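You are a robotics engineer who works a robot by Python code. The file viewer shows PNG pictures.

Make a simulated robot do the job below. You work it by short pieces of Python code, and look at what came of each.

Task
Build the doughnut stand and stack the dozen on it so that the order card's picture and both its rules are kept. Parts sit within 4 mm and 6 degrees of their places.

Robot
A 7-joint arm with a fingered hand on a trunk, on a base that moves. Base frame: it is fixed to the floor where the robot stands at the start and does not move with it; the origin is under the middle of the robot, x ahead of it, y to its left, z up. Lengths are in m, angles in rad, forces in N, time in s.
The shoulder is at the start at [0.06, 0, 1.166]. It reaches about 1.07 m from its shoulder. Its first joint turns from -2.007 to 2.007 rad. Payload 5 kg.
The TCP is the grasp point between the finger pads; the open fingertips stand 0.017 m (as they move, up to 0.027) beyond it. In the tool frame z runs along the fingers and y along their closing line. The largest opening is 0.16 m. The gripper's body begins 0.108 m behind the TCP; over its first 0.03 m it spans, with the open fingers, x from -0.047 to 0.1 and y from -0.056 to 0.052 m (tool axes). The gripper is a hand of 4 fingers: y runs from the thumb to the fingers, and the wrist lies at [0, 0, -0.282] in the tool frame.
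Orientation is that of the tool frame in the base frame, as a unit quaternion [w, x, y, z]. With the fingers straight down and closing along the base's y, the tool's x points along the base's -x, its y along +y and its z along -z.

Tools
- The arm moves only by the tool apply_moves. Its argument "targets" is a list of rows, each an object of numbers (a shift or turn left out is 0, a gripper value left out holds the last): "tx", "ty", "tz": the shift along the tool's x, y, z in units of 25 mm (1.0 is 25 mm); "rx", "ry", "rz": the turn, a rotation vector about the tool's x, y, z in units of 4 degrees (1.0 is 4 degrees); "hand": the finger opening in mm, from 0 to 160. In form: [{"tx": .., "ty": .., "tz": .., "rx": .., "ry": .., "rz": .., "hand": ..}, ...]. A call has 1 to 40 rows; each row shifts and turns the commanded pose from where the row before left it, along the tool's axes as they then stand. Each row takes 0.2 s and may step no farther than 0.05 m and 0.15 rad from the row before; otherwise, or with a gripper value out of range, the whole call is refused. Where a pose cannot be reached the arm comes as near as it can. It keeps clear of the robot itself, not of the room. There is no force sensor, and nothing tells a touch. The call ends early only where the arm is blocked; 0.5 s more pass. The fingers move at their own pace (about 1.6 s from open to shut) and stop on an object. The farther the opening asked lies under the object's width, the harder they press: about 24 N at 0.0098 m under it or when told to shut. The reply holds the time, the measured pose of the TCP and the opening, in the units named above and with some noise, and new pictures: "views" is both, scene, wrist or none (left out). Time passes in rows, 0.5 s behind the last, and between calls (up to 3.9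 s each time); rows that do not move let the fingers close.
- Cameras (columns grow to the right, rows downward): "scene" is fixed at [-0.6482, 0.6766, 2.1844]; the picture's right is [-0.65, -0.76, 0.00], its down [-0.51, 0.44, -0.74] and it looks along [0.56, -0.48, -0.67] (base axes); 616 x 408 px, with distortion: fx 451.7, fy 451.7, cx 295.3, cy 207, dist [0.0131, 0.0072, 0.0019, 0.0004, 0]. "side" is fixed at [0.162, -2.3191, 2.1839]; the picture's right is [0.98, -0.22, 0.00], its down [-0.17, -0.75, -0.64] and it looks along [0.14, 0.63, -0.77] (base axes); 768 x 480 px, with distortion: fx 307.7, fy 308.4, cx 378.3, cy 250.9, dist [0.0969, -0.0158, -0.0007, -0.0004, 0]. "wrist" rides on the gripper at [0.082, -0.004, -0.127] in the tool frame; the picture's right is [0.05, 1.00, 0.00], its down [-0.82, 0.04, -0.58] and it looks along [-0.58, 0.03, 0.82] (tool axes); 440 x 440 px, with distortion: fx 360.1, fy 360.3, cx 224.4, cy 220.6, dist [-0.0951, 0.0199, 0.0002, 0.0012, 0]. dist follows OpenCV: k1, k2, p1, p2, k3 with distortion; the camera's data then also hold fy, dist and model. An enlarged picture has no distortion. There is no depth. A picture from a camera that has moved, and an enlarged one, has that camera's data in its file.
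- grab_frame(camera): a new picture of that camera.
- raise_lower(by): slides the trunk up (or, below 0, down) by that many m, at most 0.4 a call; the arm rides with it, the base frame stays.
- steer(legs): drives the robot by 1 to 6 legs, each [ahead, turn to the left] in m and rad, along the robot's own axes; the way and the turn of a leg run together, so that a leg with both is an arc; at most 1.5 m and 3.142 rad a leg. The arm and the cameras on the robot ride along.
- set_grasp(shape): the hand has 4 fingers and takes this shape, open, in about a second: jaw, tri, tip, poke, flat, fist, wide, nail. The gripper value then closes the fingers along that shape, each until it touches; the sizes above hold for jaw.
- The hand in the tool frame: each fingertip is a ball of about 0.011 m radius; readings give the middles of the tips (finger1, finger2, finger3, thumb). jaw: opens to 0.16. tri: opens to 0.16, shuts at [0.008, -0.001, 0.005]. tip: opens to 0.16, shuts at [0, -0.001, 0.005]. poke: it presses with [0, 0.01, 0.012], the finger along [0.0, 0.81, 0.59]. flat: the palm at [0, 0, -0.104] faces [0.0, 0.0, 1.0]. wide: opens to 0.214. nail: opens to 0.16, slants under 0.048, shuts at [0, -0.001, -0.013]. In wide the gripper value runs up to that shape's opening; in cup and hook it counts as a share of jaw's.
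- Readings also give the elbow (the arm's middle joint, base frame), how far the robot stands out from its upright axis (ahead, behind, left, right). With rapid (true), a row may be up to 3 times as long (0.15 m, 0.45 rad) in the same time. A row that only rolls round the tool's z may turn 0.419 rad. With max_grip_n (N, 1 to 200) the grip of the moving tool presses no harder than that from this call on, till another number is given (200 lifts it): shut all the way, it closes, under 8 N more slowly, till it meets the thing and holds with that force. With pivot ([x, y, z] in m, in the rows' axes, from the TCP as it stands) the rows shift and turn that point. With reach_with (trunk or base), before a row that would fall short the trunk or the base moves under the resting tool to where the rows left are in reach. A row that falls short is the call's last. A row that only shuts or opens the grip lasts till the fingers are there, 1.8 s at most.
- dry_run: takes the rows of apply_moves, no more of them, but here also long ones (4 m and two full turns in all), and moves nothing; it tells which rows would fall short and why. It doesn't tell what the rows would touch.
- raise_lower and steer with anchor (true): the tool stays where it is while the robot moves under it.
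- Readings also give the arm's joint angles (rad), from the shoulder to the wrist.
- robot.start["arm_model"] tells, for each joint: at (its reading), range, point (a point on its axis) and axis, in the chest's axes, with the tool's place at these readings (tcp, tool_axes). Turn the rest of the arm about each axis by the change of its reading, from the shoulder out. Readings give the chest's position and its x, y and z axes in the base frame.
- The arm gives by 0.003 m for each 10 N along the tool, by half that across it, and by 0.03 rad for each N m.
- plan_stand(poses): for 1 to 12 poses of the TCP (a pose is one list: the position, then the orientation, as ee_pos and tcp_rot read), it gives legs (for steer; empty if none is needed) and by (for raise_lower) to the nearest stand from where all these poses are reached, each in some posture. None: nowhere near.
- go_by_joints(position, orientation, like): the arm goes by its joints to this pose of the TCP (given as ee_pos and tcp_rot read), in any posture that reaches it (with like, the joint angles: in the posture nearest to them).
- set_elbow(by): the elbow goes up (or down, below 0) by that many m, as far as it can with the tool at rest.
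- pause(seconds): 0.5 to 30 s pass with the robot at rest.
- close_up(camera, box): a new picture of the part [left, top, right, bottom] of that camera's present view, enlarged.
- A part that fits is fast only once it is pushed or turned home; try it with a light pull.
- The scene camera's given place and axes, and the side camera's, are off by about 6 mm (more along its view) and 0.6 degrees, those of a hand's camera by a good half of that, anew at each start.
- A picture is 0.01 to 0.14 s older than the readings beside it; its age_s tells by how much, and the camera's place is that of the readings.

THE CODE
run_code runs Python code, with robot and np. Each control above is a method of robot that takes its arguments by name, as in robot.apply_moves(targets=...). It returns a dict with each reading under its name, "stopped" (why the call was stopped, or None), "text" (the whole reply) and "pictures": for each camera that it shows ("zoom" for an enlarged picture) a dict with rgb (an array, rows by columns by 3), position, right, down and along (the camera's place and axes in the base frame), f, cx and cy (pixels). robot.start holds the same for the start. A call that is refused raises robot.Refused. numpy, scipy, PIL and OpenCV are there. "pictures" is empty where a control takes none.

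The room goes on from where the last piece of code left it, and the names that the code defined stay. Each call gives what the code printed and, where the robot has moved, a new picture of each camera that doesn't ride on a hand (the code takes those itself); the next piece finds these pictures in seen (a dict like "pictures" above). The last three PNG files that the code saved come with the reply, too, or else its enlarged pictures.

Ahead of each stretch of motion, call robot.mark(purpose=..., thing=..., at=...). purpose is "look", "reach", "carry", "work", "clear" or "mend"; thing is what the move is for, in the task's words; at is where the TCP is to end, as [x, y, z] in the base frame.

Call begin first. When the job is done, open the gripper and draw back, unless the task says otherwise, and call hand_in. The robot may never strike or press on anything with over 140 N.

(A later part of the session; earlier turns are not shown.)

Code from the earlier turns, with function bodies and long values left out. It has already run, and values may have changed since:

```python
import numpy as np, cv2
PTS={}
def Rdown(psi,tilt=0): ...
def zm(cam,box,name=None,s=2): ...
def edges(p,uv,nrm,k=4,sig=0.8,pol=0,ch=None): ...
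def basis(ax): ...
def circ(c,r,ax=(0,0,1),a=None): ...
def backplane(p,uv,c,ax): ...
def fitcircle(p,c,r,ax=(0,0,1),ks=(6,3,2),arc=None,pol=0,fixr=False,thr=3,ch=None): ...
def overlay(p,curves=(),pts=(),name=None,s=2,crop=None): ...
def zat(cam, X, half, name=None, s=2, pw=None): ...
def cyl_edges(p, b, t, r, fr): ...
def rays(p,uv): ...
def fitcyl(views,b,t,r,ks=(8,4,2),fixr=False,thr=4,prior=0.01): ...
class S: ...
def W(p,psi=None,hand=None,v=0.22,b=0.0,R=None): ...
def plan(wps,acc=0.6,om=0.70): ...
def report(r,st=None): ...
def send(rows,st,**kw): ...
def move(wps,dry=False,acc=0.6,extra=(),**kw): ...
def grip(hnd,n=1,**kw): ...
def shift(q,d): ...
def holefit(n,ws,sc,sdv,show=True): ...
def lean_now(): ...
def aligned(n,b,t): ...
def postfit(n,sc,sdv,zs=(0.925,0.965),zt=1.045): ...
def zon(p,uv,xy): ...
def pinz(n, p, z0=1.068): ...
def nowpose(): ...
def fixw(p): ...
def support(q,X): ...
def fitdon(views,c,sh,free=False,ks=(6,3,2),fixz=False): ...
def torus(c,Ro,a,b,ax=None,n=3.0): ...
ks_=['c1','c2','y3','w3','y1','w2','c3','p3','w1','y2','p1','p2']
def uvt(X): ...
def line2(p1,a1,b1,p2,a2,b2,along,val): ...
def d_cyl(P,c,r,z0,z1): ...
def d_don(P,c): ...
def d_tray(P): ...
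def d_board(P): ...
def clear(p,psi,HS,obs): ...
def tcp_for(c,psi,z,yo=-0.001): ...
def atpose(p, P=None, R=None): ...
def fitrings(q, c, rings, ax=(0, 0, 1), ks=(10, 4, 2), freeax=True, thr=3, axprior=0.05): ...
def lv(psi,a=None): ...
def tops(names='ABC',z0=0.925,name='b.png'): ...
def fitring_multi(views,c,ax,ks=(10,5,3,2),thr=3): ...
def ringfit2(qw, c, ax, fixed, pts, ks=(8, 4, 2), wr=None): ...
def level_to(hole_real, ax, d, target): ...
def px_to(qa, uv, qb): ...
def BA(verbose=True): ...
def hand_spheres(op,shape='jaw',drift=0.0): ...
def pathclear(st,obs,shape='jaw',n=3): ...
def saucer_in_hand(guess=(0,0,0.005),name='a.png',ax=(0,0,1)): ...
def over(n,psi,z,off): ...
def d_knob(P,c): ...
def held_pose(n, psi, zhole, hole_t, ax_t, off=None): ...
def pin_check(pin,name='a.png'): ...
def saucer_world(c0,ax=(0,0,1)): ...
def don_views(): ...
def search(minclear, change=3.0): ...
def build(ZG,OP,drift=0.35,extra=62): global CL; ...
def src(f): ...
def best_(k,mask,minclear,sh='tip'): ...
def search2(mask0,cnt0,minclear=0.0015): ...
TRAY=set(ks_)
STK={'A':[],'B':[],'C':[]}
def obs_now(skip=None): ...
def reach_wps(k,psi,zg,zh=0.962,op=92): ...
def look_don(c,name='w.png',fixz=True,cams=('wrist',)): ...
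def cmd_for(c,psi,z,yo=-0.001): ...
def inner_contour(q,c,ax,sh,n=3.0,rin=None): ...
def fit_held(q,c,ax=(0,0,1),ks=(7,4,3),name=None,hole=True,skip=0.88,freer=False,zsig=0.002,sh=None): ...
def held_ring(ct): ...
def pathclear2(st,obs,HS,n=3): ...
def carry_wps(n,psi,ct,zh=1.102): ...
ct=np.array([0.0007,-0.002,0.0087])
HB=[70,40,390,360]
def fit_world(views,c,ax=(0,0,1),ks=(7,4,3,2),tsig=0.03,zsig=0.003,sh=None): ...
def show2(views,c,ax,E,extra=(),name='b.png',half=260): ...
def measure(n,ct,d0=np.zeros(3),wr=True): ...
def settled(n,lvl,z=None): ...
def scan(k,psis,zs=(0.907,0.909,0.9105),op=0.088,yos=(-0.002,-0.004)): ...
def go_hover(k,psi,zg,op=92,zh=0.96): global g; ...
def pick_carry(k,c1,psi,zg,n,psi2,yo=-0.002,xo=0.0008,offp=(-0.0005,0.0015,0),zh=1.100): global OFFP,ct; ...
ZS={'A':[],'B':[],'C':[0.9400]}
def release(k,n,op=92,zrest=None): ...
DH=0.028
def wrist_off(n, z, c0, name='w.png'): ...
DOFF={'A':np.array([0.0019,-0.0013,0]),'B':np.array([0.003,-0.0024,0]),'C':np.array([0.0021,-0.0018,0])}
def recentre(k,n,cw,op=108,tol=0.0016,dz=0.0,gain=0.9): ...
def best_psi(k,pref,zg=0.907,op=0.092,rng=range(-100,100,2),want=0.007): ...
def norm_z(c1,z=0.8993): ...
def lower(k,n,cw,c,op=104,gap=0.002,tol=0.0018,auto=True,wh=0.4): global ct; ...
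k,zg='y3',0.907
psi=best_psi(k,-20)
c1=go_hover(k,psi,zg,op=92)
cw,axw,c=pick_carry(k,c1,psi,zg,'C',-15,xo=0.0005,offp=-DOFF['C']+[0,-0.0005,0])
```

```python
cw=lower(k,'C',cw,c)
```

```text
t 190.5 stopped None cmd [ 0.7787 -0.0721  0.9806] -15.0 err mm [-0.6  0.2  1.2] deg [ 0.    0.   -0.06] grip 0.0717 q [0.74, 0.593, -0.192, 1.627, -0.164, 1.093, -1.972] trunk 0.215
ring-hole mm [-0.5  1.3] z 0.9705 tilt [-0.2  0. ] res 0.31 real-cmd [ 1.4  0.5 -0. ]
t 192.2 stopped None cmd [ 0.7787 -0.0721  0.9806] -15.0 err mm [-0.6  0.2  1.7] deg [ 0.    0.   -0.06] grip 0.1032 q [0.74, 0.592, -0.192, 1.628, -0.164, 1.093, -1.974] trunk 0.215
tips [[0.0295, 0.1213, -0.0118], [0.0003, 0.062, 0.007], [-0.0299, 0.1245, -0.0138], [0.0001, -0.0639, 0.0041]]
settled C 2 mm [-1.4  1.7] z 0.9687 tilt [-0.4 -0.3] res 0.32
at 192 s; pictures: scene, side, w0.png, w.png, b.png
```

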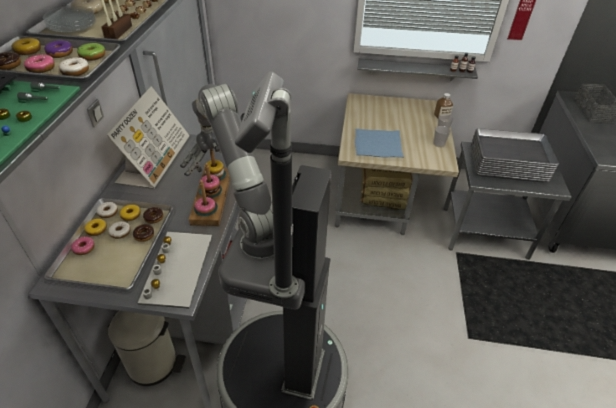

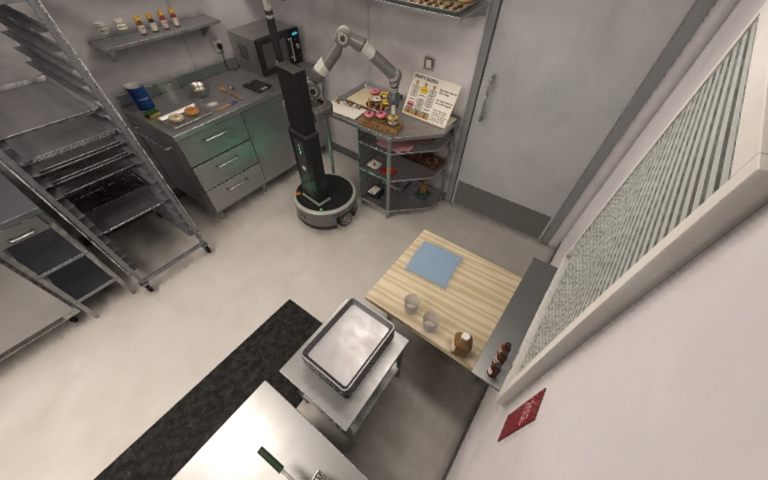

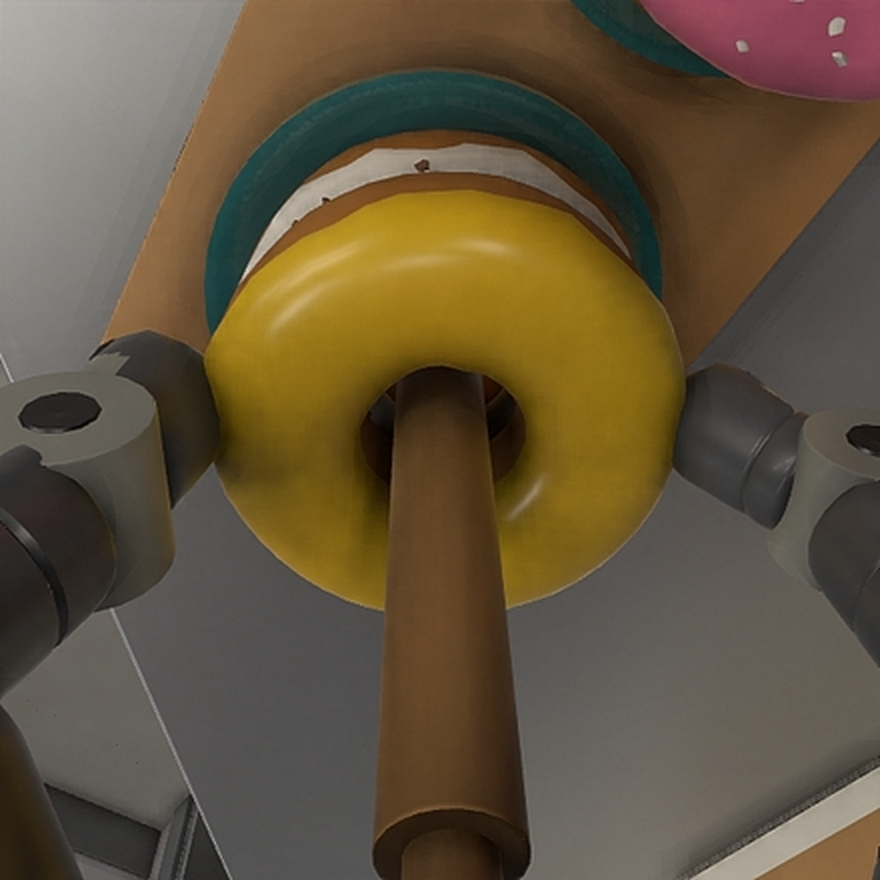

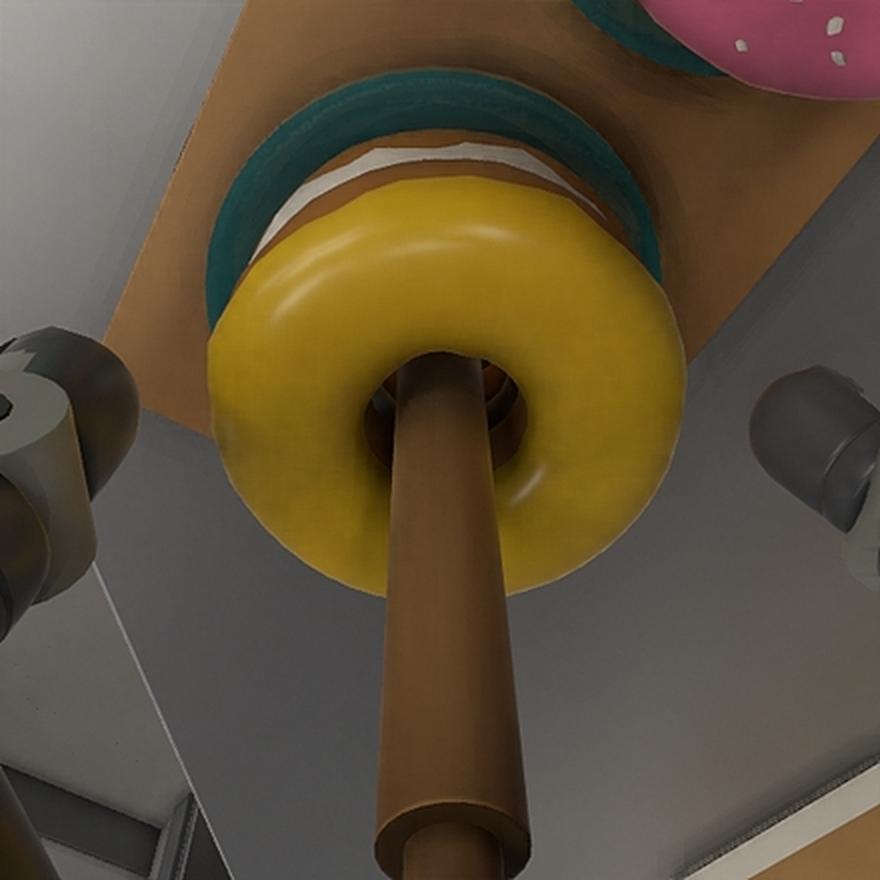

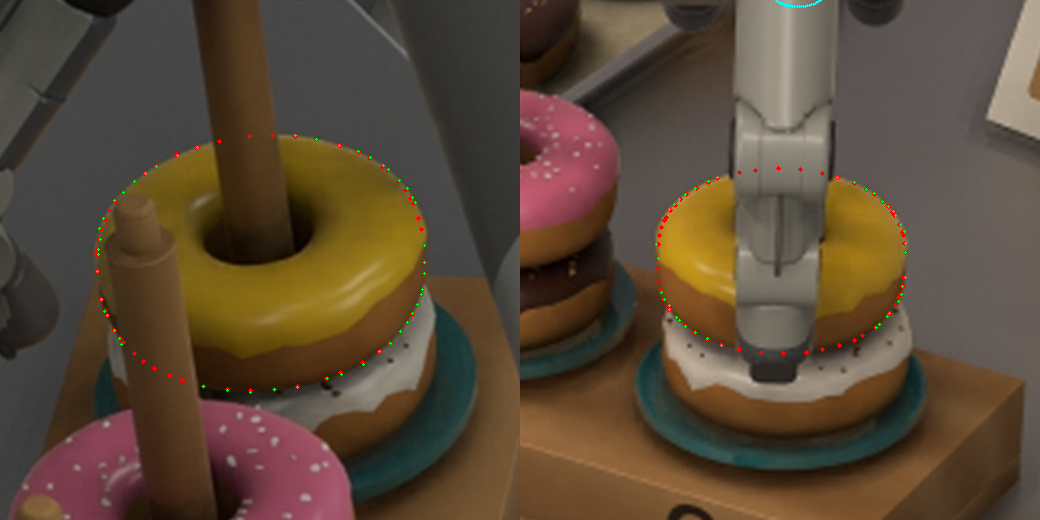

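```python
DOFF['C']=np.array([0.0017,-0.0006,0])
k,zg='w2',0.907
psi=best_psi(k,-20)
m=sum(1<<j for j,kk in enumerate(ks_) if kk in TRAY); print(search2(m,tuple(len(STK[n]) for n in 'ABC')))
scan('w2',range(-12,14,3),zs=(0.907,0.9095),op=0.092,yos=(-0.002,))
scan('w2',range(40,90,5),zs=(0.907,),op=0.092,yos=(-0.002,))
```

```text
w2 [(74, 7.8, 'y1', 11.9, 'y1'), (76, 9.6, 'y1', 13.3, 'y1'), (78, 11.4, 'y1', 14.8, 'y1'), (80, 13.3, 'y1', 16.2, 'c2')]
(np.float64(9.392224997549642), (('w2', 'A', 2, 76, 9.1), ('w1', 'B', 3, 82, 3.3), ('c1', 'C', 3, -2, 3.1), ('y1', 'A', 3, -56, 12.5), ('c2', 'A', 4, 7, 9.9), ('p1', 'C', 4, 76, 8.9), ('y2', 'B', 4, 34, 9.2)))
0.907 -0.002 -12:-3.0p1/-12.4p1 -9:-3.5p1/-11.0p1 -6:-3.5p1/-8.1p1 -3:-3.2p1/-6.0p1 0:-3.5p1/-9.6p1 3:-3.4p1/-11.8p1 6:-2.4p1/-12.5p1 9:-1.4p1/-12.5p1 12:-1.7p1/-12.5p1
0.9095 -0.002 -12:-0.5p1/-9.9p1 -9:-1.0p1/-8.8p1 -6:-1.0p1/-6.4p1 -3:-0.7p1/-4.4p1 0:-1.0p1/-7.6p1 3:-0.9p1/-9.4p1 6:-0.1p1/-10.0p1 9:0.8p1/-10.0p1 12:0.6p1/-10.0p1
0.907 -0.002 40:-9.4y1/-1.2y1 45:-9.2y1/-1.0y1 50:-8.0y1/-0.2y1 55:-5.9y1/1.3y1 60:-3.1y1/3.4y1 65:0.4y1/6.0y1 70:4.4y1/9.1y1 75:8.7y1/12.6y1 80:13.3y1/16.2c2 85:18.1y1/7.9c2
at 192 s; pictures: none, as the robot has not moved
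```

```python
psi=76
c1=go_hover(k,psi,zg,op=92)
```

```text
19 rows, clear (0.036878475014238035, 'w2') (0.029565580605439373, 'p')
t 196.6 stopped None cmd [0.7586 0.3929 0.96  ] 76.0 err mm [-0.6  1.4  0.9] deg [-0.09 -0.07  0.35] grip 0.0926 q [0.243, 0.716, 0.22, 1.478, -0.485, 1.134, -2.578] trunk 0.215
[[0.0295, 0.1251, -0.015], [-0.0002, 0.0558, 0.0064], [-0.0298, 0.1256, -0.0158], [-0.0009, -0.0593, 0.0035]]
seen (cmd frame) [0.7578 0.3897 0.8981] vs map [ 0.3 -2.   0.1] tilt [0.4 0.3] res 0.34 in tool [ 3.3 -0.  61.9]
at 197 s; pictures: scene, side, w.png
```

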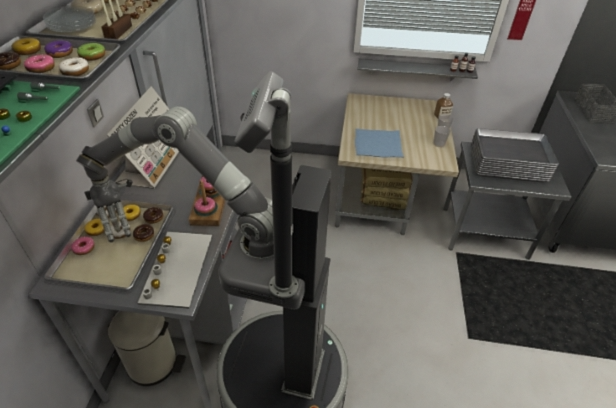

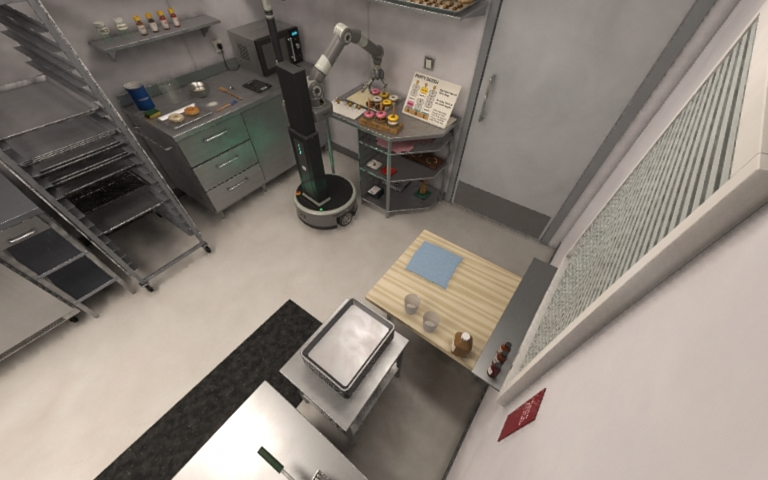

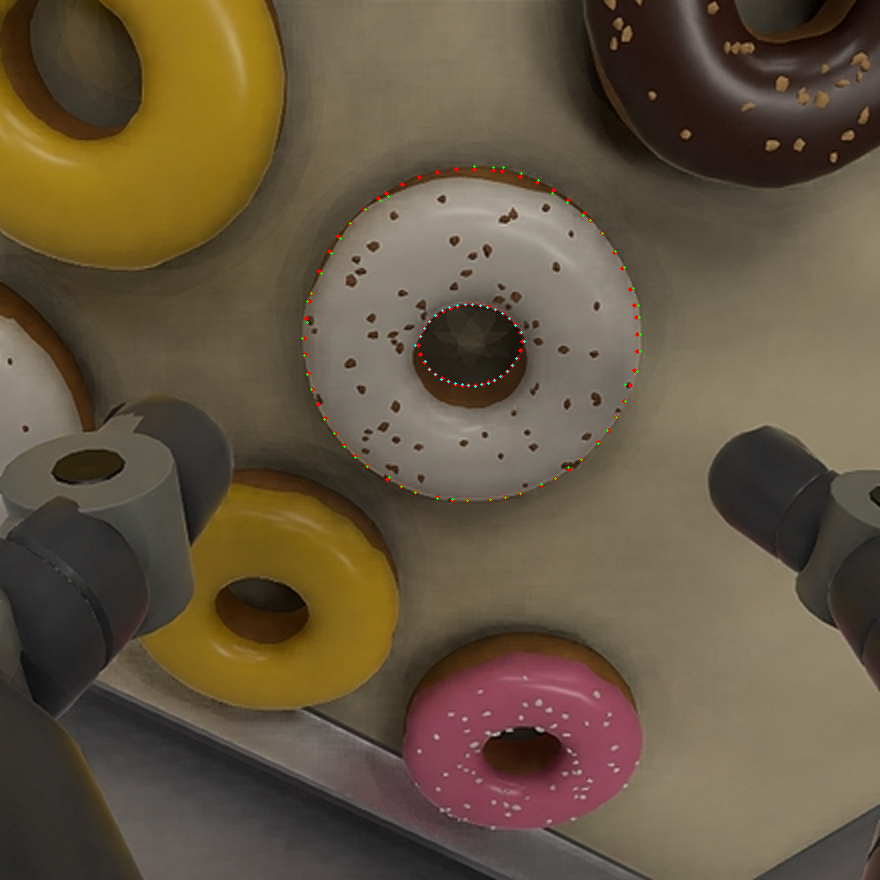

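```python
cw,axw,c=pick_carry(k,c1,psi,zg,'A',-10,xo=0.0014,offp=-DOFF['A']+[0,-0.0005,0])
```

```text
17 carry rows, clear (0.0133, 'postA')
t 199.4 stopped None cmd [0.7562 0.3915 0.907 ] 76.0 err mm [-1.1  0.3  1. ] deg [-0.09 -0.07  0.35] grip 0.0721 q [0.243, 0.784, 0.216, 1.513, -0.473, 1.016, -2.522] trunk 0.215
[[0.03, 0.1126, -0.006], [0.0003, 0.0455, 0.0058], [-0.0301, 0.1128, -0.005], [0.0002, -0.0499, 0.004]]
t 203.3 stopped None cmd [0.6182 0.077  1.1   ] -10.0 err mm [0.5 0.9 2.1] deg [ 0.1  -0.12  0.13] grip 0.0896 q [0.508, 0.019, -0.126, 2.098, -0.326, 1.201, -1.754] trunk 0.215
[[0.0297, 0.0951, 0.0038], [0.0003, 0.0455, 0.0058], [-0.0298, 0.0945, 0.0042], [0.0002, -0.0499, 0.004]]
tool c [ 0.4 -1.6  7.9] ax deg [-0.3  0.6] 0.35
ring-hole mm [0.4 1.4] z 1.0917 tilt [-1.   0.9] res 0.4 real-cmd [ 2.3  0.2 -0.4]
at 203 s; pictures: scene, side, w.png, b.png
```

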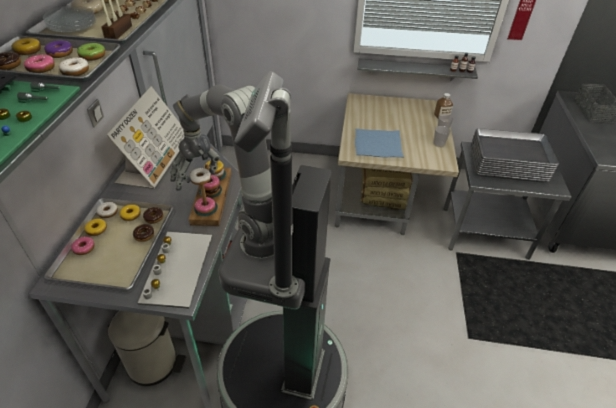

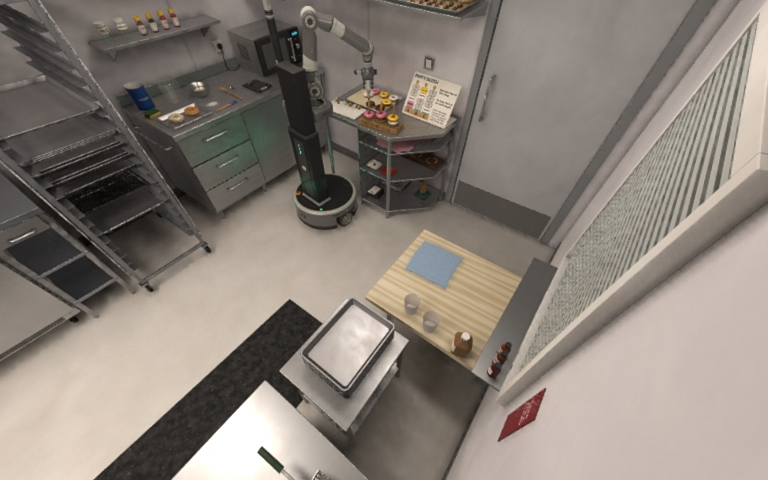

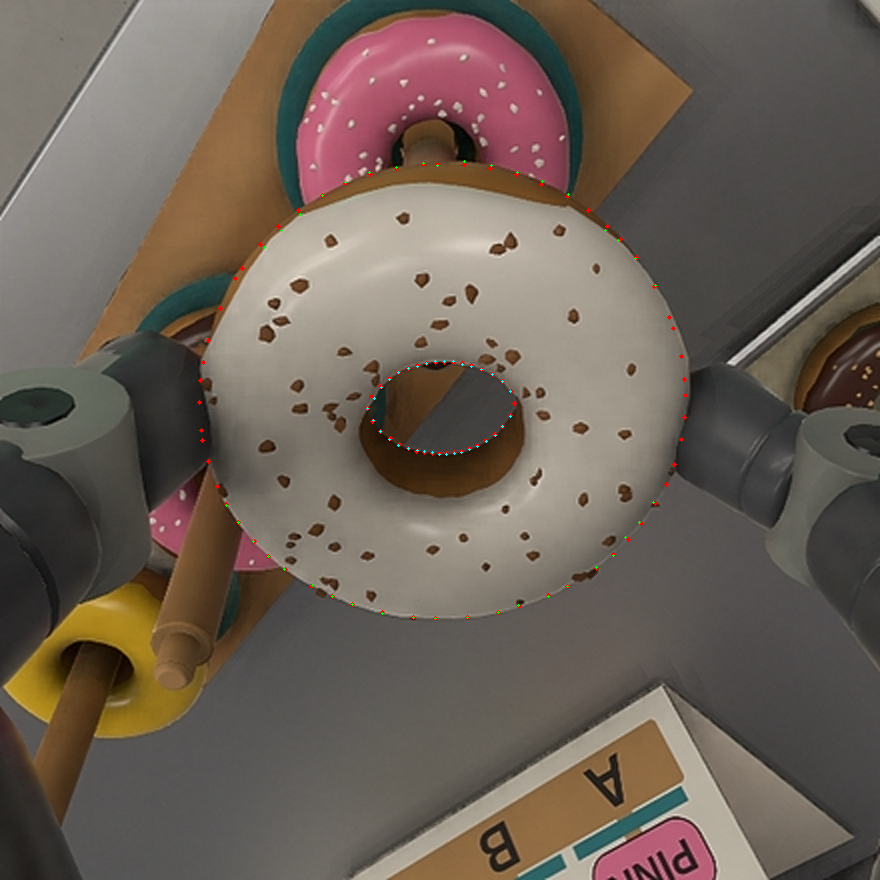

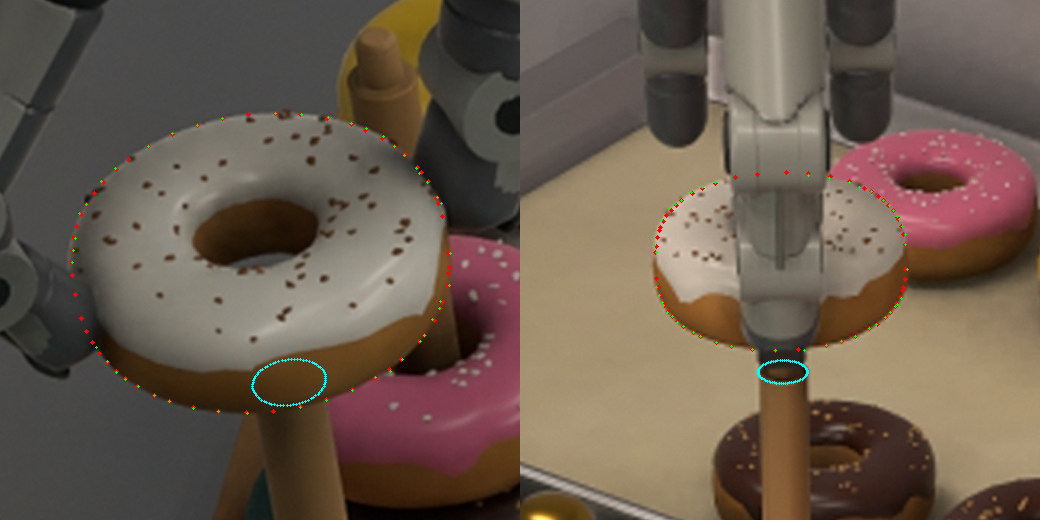

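```python
cw=lower(k,'A',cw,c,gap=0.0015,wh=0.6)
```

```text
t 205.1 stopped None cmd [0.618  0.0762 0.9779] -10.0 err mm [-1.2  1.4  0. ] deg [0.   0.   0.24] grip 0.0896 q [0.515, 0.213, -0.126, 2.234, -0.169, 0.806, -1.669] trunk 0.215
ring-hole mm [-1.4  1.2] z 0.9697 tilt [-0.2  1.6] res 0.38 real-cmd [ 0.7  0.8 -0.3]
NOT released
at 205 s; pictures: scene, side, w0.png, b.png
```

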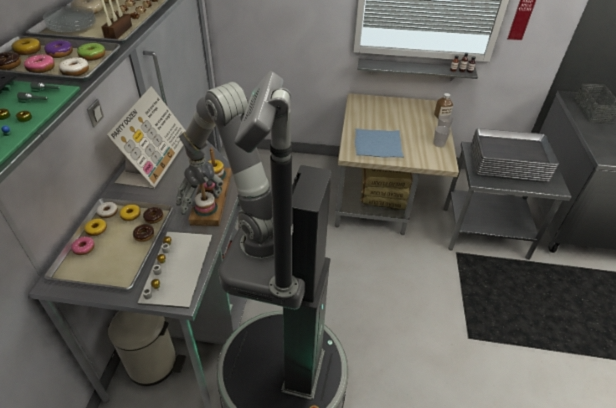

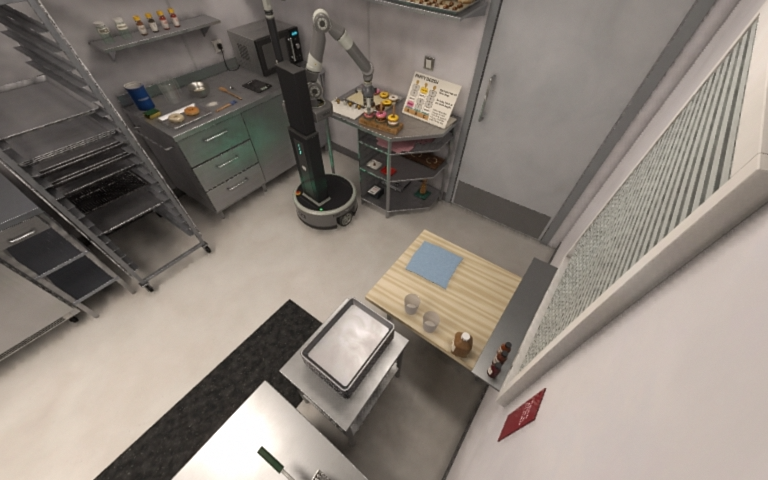

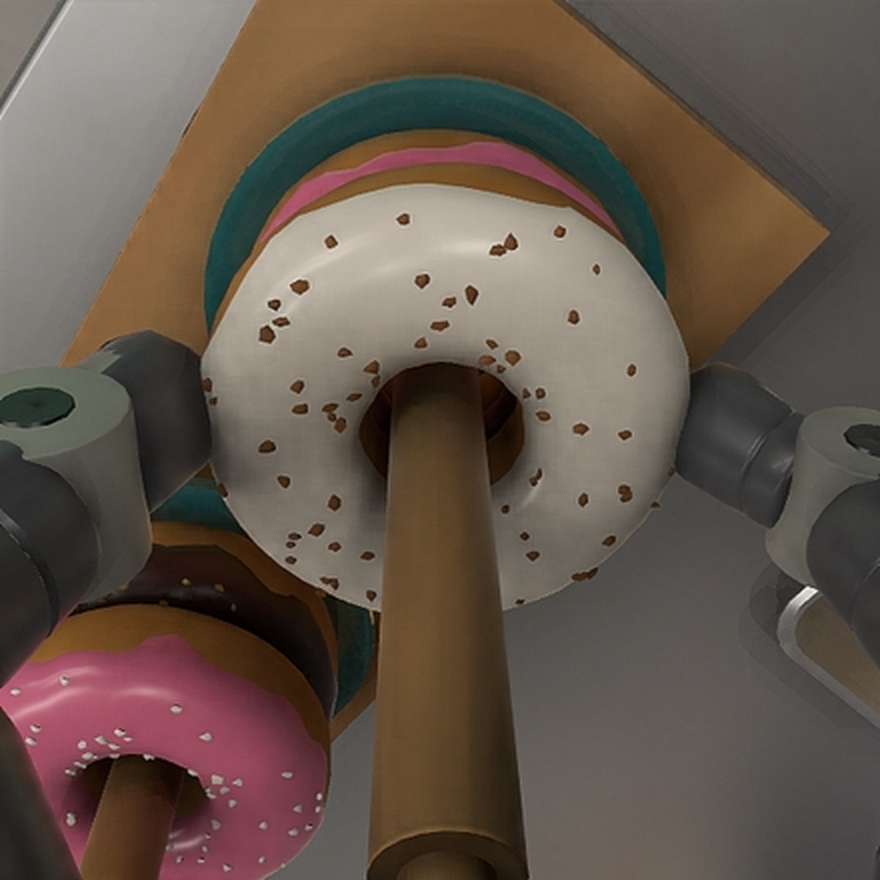

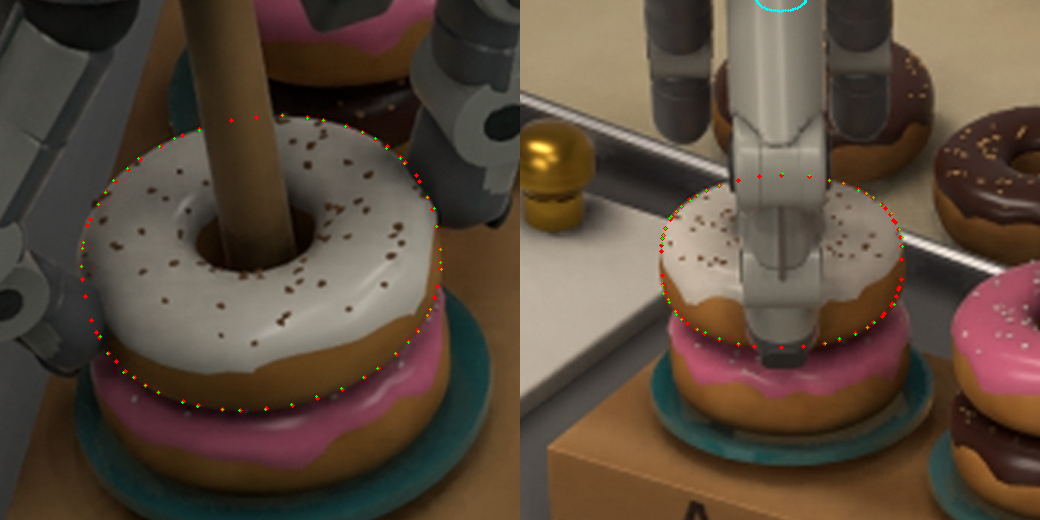

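```python
cw=recentre(k,'A',cw,op=104,dz=-0.0005,gain=0.7,tol=0.0018)
```

```text
t 205.6 stopped None cmd [0.619  0.0754 0.9774] -10.0 err mm [-1.6 -0.4  1.4] deg [0.   0.   0.24] grip 0.0896 q [0.518, 0.213, -0.126, 2.234, -0.168, 0.806, -1.674] trunk 0.215
ring-hole mm [-1.   0.2] z 0.9696 tilt [-0.5  1.6] res 0.44 real-cmd [0.2 0.6 0.1]
t 207.3 stopped None cmd [0.619  0.0754 0.9774] -10.0 err mm [-1.6 -0.3  1.6] deg [-0.01 -0.11  0.24] grip 0.1037 q [0.518, 0.213, -0.126, 2.234, -0.168, 0.806, -1.674] trunk 0.215
tips [[0.03, 0.1208, -0.012], [0.0001, 0.0616, 0.006], [-0.0297, 0.1217, -0.0116], [0.0, -0.0642, 0.005]]
settled A 2 mm [-0.9 -0.2] z 0.9689 tilt [-0.4 -0.1] res 0.39
at 207 s; pictures: scene, side, w0.png, w.png, b.png
```

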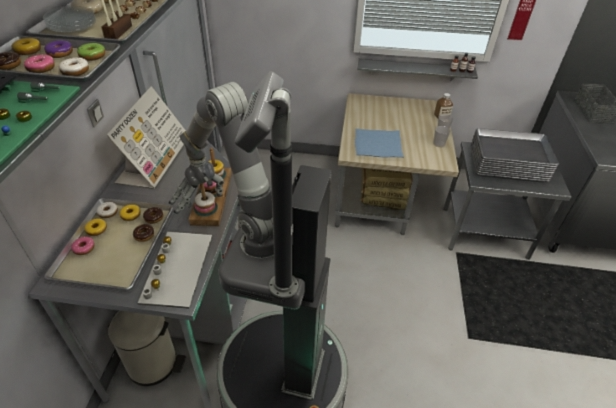

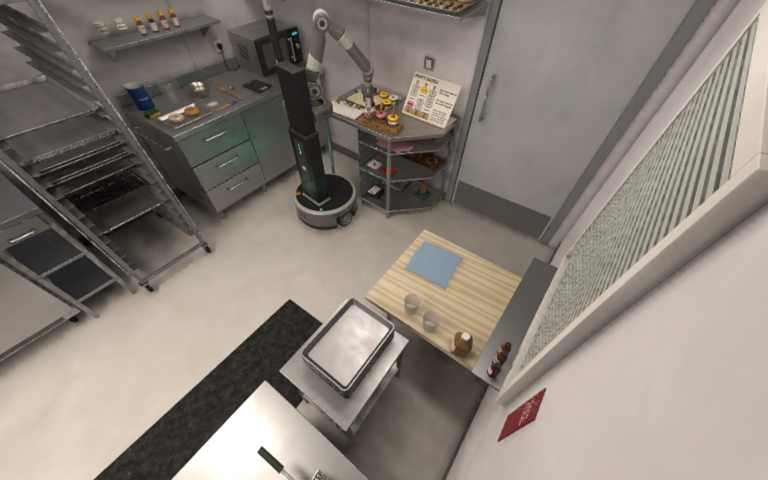

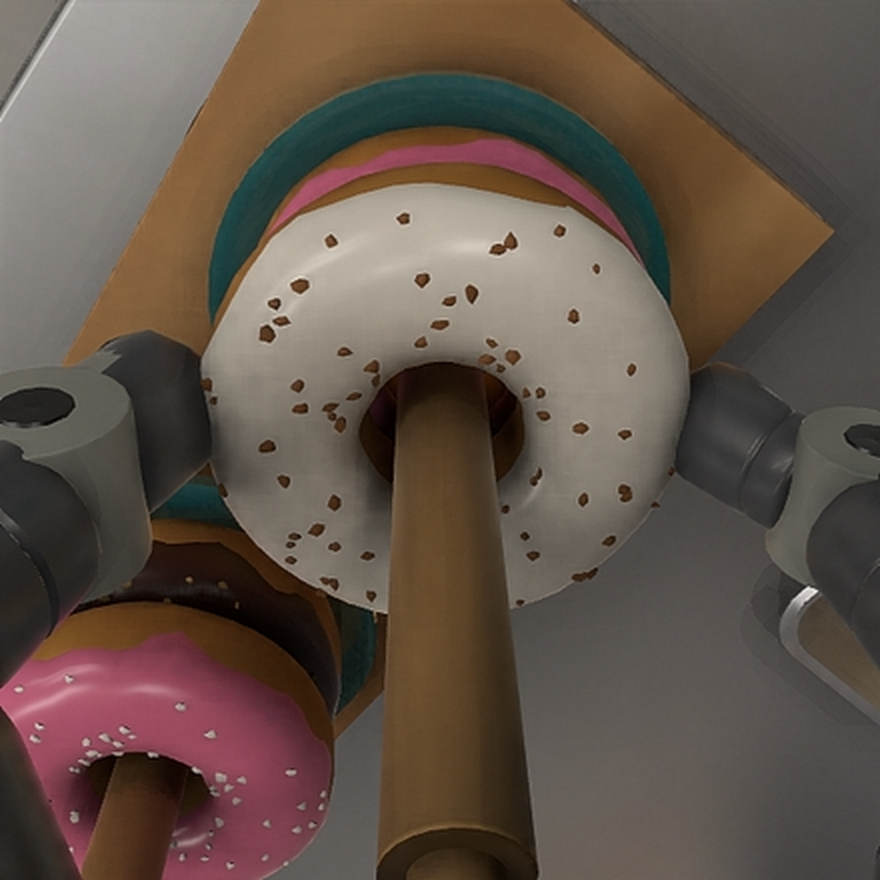

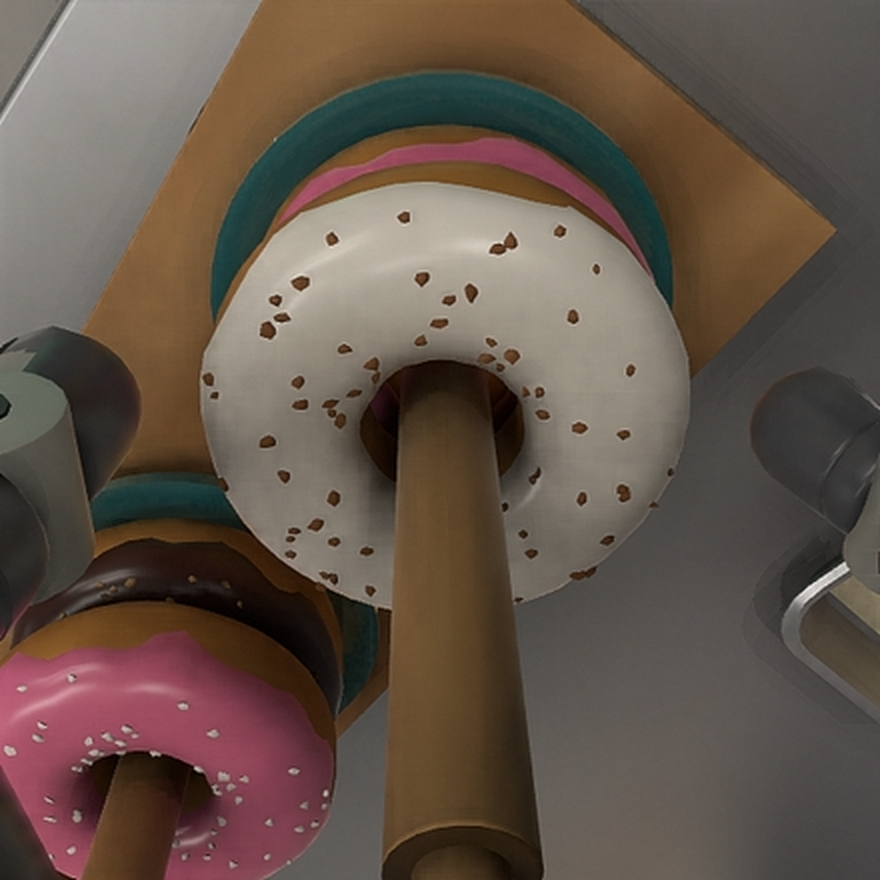

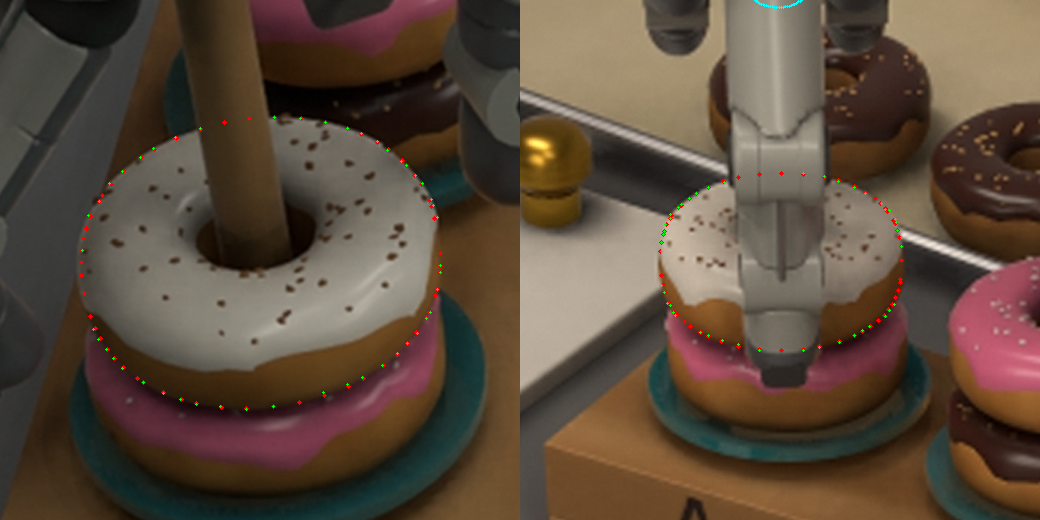

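```python
DOFF['A']=np.array([0.0012,-0.0002,0]); DH=0.0283
T0=set(TRAY)
for seq in (['c2','y1','w1','c1','y2','p1'],['c2','y2','w1','c1','y1','p1'],['y1','c1','w1','c2','p1','y2'],['c2','p1','y2','w1','y1','c1']):
    print(seq)
    for kk in seq:
        best_psi(kk,-10,op=0.09); TRAY.discard(kk)
    TRAY=set(T0)
```

```text
['c2', 'y1', 'w1', 'c1', 'y2', 'p1']
c2 [(4, 8.0, 'tray', 12.0, 'tray'), (6, 9.3, 'tray', 13.2, 'tray'), (8, 9.0, 'c1', 12.5, 'c1'), (10, 7.3, 'c1', 11.1, 'c1')]
y1 [(82, 3.6, 'tray', 8.6, 'tray'), (-92, 3.1, 'tray', 0.8, 'tray'), (80, 2.5, 'tray', 7.7, 'tray'), (-90, 3.9, 'tray', -0.2, 'w1')]
w1 [(84, 2.4, 'tray', 2.7, 'y2'), (82, 3.6, 'tray', -0.6, 'y2'), (80, 2.9, 'tray', -3.7, 'y2'), (24, -5.8, 'tray', -7.7, 'y2')]
c1 [(-4, 3.8, 'tray', 8.5, 'tray'), (-2, 3.6, 'tray', 8.5, 'tray'), (-6, 2.6, 'tray', 7.5, 'tray'), (0, 2.5, 'tray', 7.6, 'tray')]
y2 [(84, 3.3, 'tray', 3.0, 'p1'), (86, 2.2, 'tray', 6.4, 'p1'), (82, 4.6, 'tray', -0.2, 'p1'), (88, 1.0, 'tray', 6.0, 'tray')]
p1 [(34, 10.2, 'tray', 6.5, 'tray'), (36, 13.6, 'tray', 9.7, 'tray'), (38, 17.1, 'tray', 12.8, 'tray'), (40, 20.8, 'tray', 16.1, 'tray')]
['c2', 'y2', 'w1', 'c1', 'y1', 'p1']
c2 [(4, 8.0, 'tray', 12.0, 'tray'), (6, 9.3, 'tray', 13.2, 'tray'), (8, 9.0, 'c1', 12.5, 'c1'), (10, 7.3, 'c1', 11.1, 'c1')]
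y2 [(84, 3.3, 'tray', 3.0, 'p1'), (86, 2.2, 'tray', 6.4, 'p1'), (82, 4.6, 'tray', -0.2, 'p1'), (88, 1.0, 'tray', 6.0, 'tray')]
w1 [(82, 3.6, 'tray', 8.1, 'tray'), (80, 2.9, 'tray', 8.2, 'tray'), (84, 2.4, 'tray', 7.0, 'tray'), (78, 1.9, 'tray', 7.3, 'tray')]
c1 [(-4, 3.8, 'tray', 6.2, 'y1'), (-2, 3.6, 'tray', 8.5, 'tray'), (-6, 2.6, 'tray', 2.9, 'y1'), (0, 2.5, 'tray', 7.6, 'tray')]
y1 [(-10, 9.1, 'tray', 13.3, 'tray'), (-12, 10.4, 'tray', 14.4, 'tray'), (-8, 7.8, 'tray', 12.3, 'tray'), (-14, 11.7, 'tray', 15.6, 'tray')]
p1 [(34, 10.2, 'tray', 6.5, 'tray'), (36, 13.6, 'tray', 9.7, 'tray'), (38, 17.1, 'tray', 12.8, 'tray'), (40, 20.8, 'tray', 16.1, 'tray')]
['y1', 'c1', 'w1', 'c2', 'p1', 'y2']
y1 [(-92, 3.1, 'tray', 0.8, 'tray'), (-90, 3.9, 'tray', -0.2, 'w1'), (-94, 3.0, 'tray', -2.2, 'tray'), (-88, 5.8, 'tray', -3.3, 'w1')]
c1 [(-4, 3.8, 'tray', 6.8, 'c2'), (-2, 3.6, 'tray', 3.4, 'c2'), (-6, 2.6, 'tray', 7.5, 'tray'), (0, 2.5, 'tray', 0.2, 'c2')]
w1 [(84, 2.4, 'tray', 2.7, 'y2'), (82, 3.6, 'tray', -0.6, 'y2'), (80, 2.9, 'tray', -3.7, 'y2'), (24, -5.8, 'tray', -7.7, 'y2')]
c2 [(4, 8.0, 'tray', 12.0, 'tray'), (6, 9.3, 'tray', 13.2, 'tray'), (8, 10.7, 'tray', 14.3, 'tray'), (10, 12.1, 'tray', 15.5, 'tray')]
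p1 [(74, 8.3, 'y2', 11.9, 'y2'), (76, 9.0, 'tray', 12.9, 'tray'), (78, 7.7, 'tray', 11.8, 'tray'), (72, 6.7, 'y2', 10.5, 'y2')]
y2 [(34, 9.7, 'tray', 5.9, 'tray'), (36, 13.0, 'tray', 9.1, 'tray'), (38, 16.5, 'tray', 12.2, 'tray'), (40, 20.2, 'tray', 15.5, 'tray')]
['c2', 'p1', 'y2', 'w1', 'y1', 'c1']
c2 [(4, 8.0, 'tray', 12.0, 'tray'), (6, 9.3, 'tray', 13.2, 'tray'), (8, 9.0, 'c1', 12.5, 'c1'), (10, 7.3, 'c1', 11.1, 'c1')]
p1 [(74, 8.3, 'y2', 11.9, 'y2'), (76, 9.0, 'tray', 12.9, 'tray'), (78, 7.7, 'tray', 11.8, 'tray'), (72, 6.7, 'y2', 10.5, 'y2')]
y2 [(74, 8.6, 'w1', 12.2, 'w1'), (72, 6.9, 'w1', 10.8, 'w1'), (76, 8.4, 'tray', 12.3, 'tray'), (78, 7.1, 'tray', 11.2, 'tray')]
w1 [(82, 3.6, 'tray', 8.1, 'tray'), (80, 2.9, 'tray', 8.2, 'tray'), (84, 2.4, 'tray', 7.0, 'tray'), (78, 1.9, 'tray', 7.3, 'tray')]
y1 [(-10, 9.1, 'tray', 13.3, 'tray'), (-12, 10.4, 'tray', 14.0, 'c1'), (-8, 7.8, 'tray', 12.3, 'tray'), (-14, 9.2, 'c1', 12.5, 'c1')]
c1 [(-4, 3.8, 'tray', 8.5, 'tray'), (-2, 3.6, 'tray', 8.5, 'tray'), (-6, 2.6, 'tray', 7.5, 'tray'), (0, 2.5, 'tray', 7.6, 'tray')]
at 207 s; pictures: none, as the robot has not moved
```

```python
k,psi,zg='c2',6,0.907
c1=go_hover(k,psi,zg,op=92)
```

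```text
13 rows, clear (0.037263701255400655, 'c2') (0.021023115677820406, 'p')
t 210.4 stopped None cmd [0.6841 0.3284 0.96  ] 6.0 err mm [-2.4  0.4 -0.6] deg [-0.22 -0.13 -0.16] grip 0.0927 q [0.197, 0.497, 0.082, 1.85, -0.305, 0.93, -1.393] trunk 0.215
[[0.0296, 0.125, -0.0153], [-0.0004, 0.056, 0.0059], [-0.0296, 0.1255, -0.0153], [-0.0004, -0.0591, 0.0034]]
seen (cmd frame) [0.6815 0.327  0.9   ] vs map [-0.7  0.6  2. ] tilt [-0.4  1.4] res 0.39 in tool [ 2.7 -1.1 60. ]
at 210 s; pictures: scene, side, w.png
```

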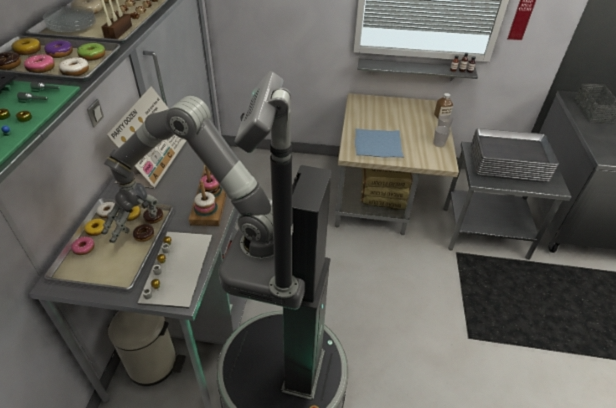

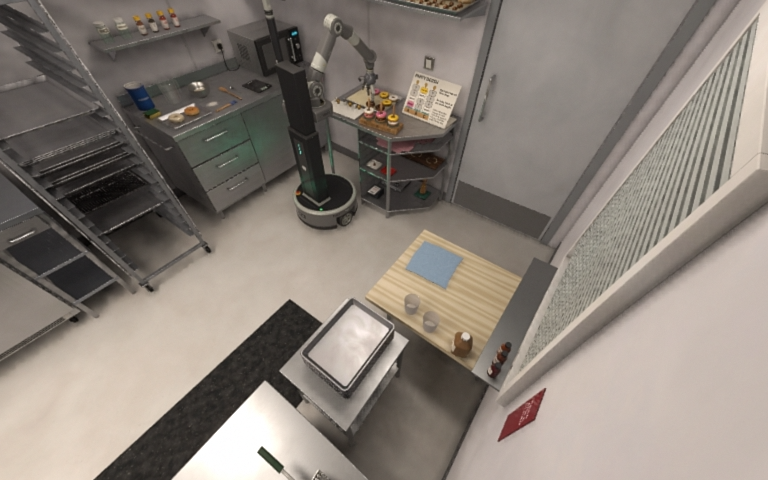

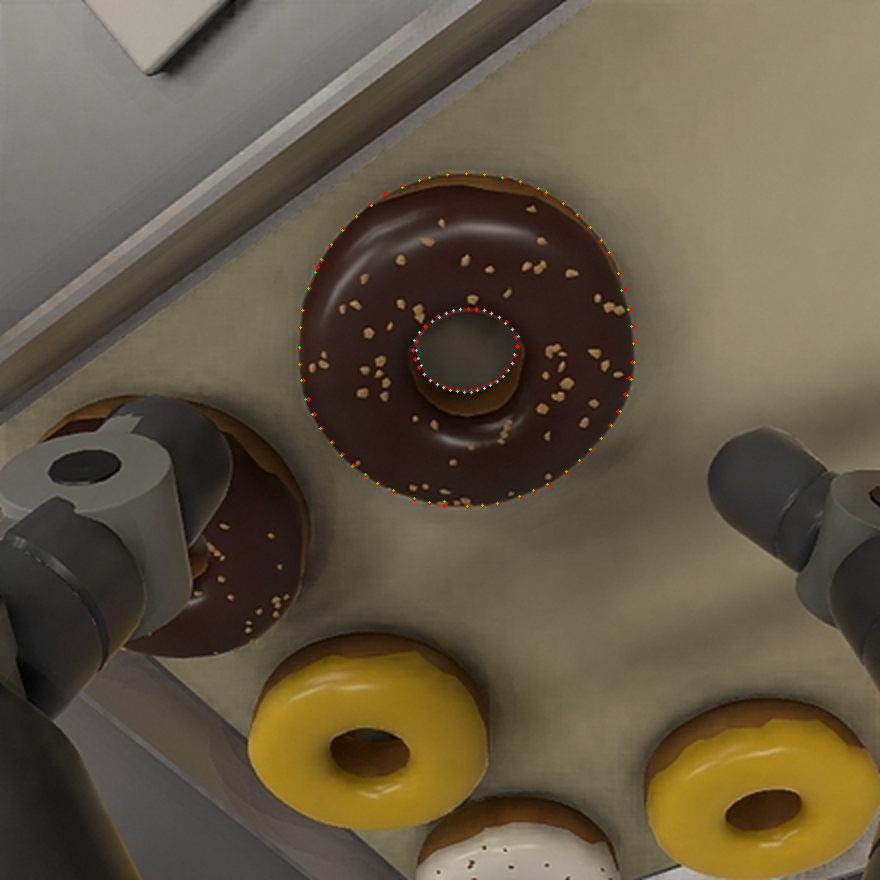

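```python
cw,axw,c=pick_carry(k,norm_z(c1),psi,zg,'C',-10,xo=0.001,offp=-DOFF['C']+[0,-0.0005,0])
```

```text
15 carry rows, clear (0.0135, 'postC')
t 212.8 stopped None cmd [0.6826 0.3291 0.907 ] 6.0 err mm [-1.9 -0.8  0.4] deg [-0.22 -0.13 -0.16] grip 0.0745 q [0.192, 0.583, 0.079, 1.873, -0.283, 0.799, -1.34] trunk 0.215
[[0.0299, 0.1207, -0.0107], [-0.0003, 0.0462, 0.0063], [-0.03, 0.1212, -0.0117], [0.0005, -0.051, 0.0041]]
t 216.2 stopped None cmd [ 0.7806 -0.0723  1.1   ] -10.0 err mm [ 0.1  0.7 -0.3] deg [0.35 0.08 0.36] grip 0.0731 q [0.787, 0.469, -0.134, 1.491, -0.33, 1.407, -2.124] trunk 0.215
[[0.0301, 0.0996, 0.0032], [-0.0003, 0.0462, 0.0063], [-0.0299, 0.0965, 0.0046], [0.0002, -0.0503, 0.0043]]
tool c [ 0.2 -1.3  9. ] ax deg [-0.8  1.1] 0.63
ring-hole mm [-0.   0.9] z 1.0917 tilt [ 1.1 -0.5] res 0.5 real-cmd [1.4 0.  0.6]
at 216 s; pictures: scene, side, w.png, b.png
```

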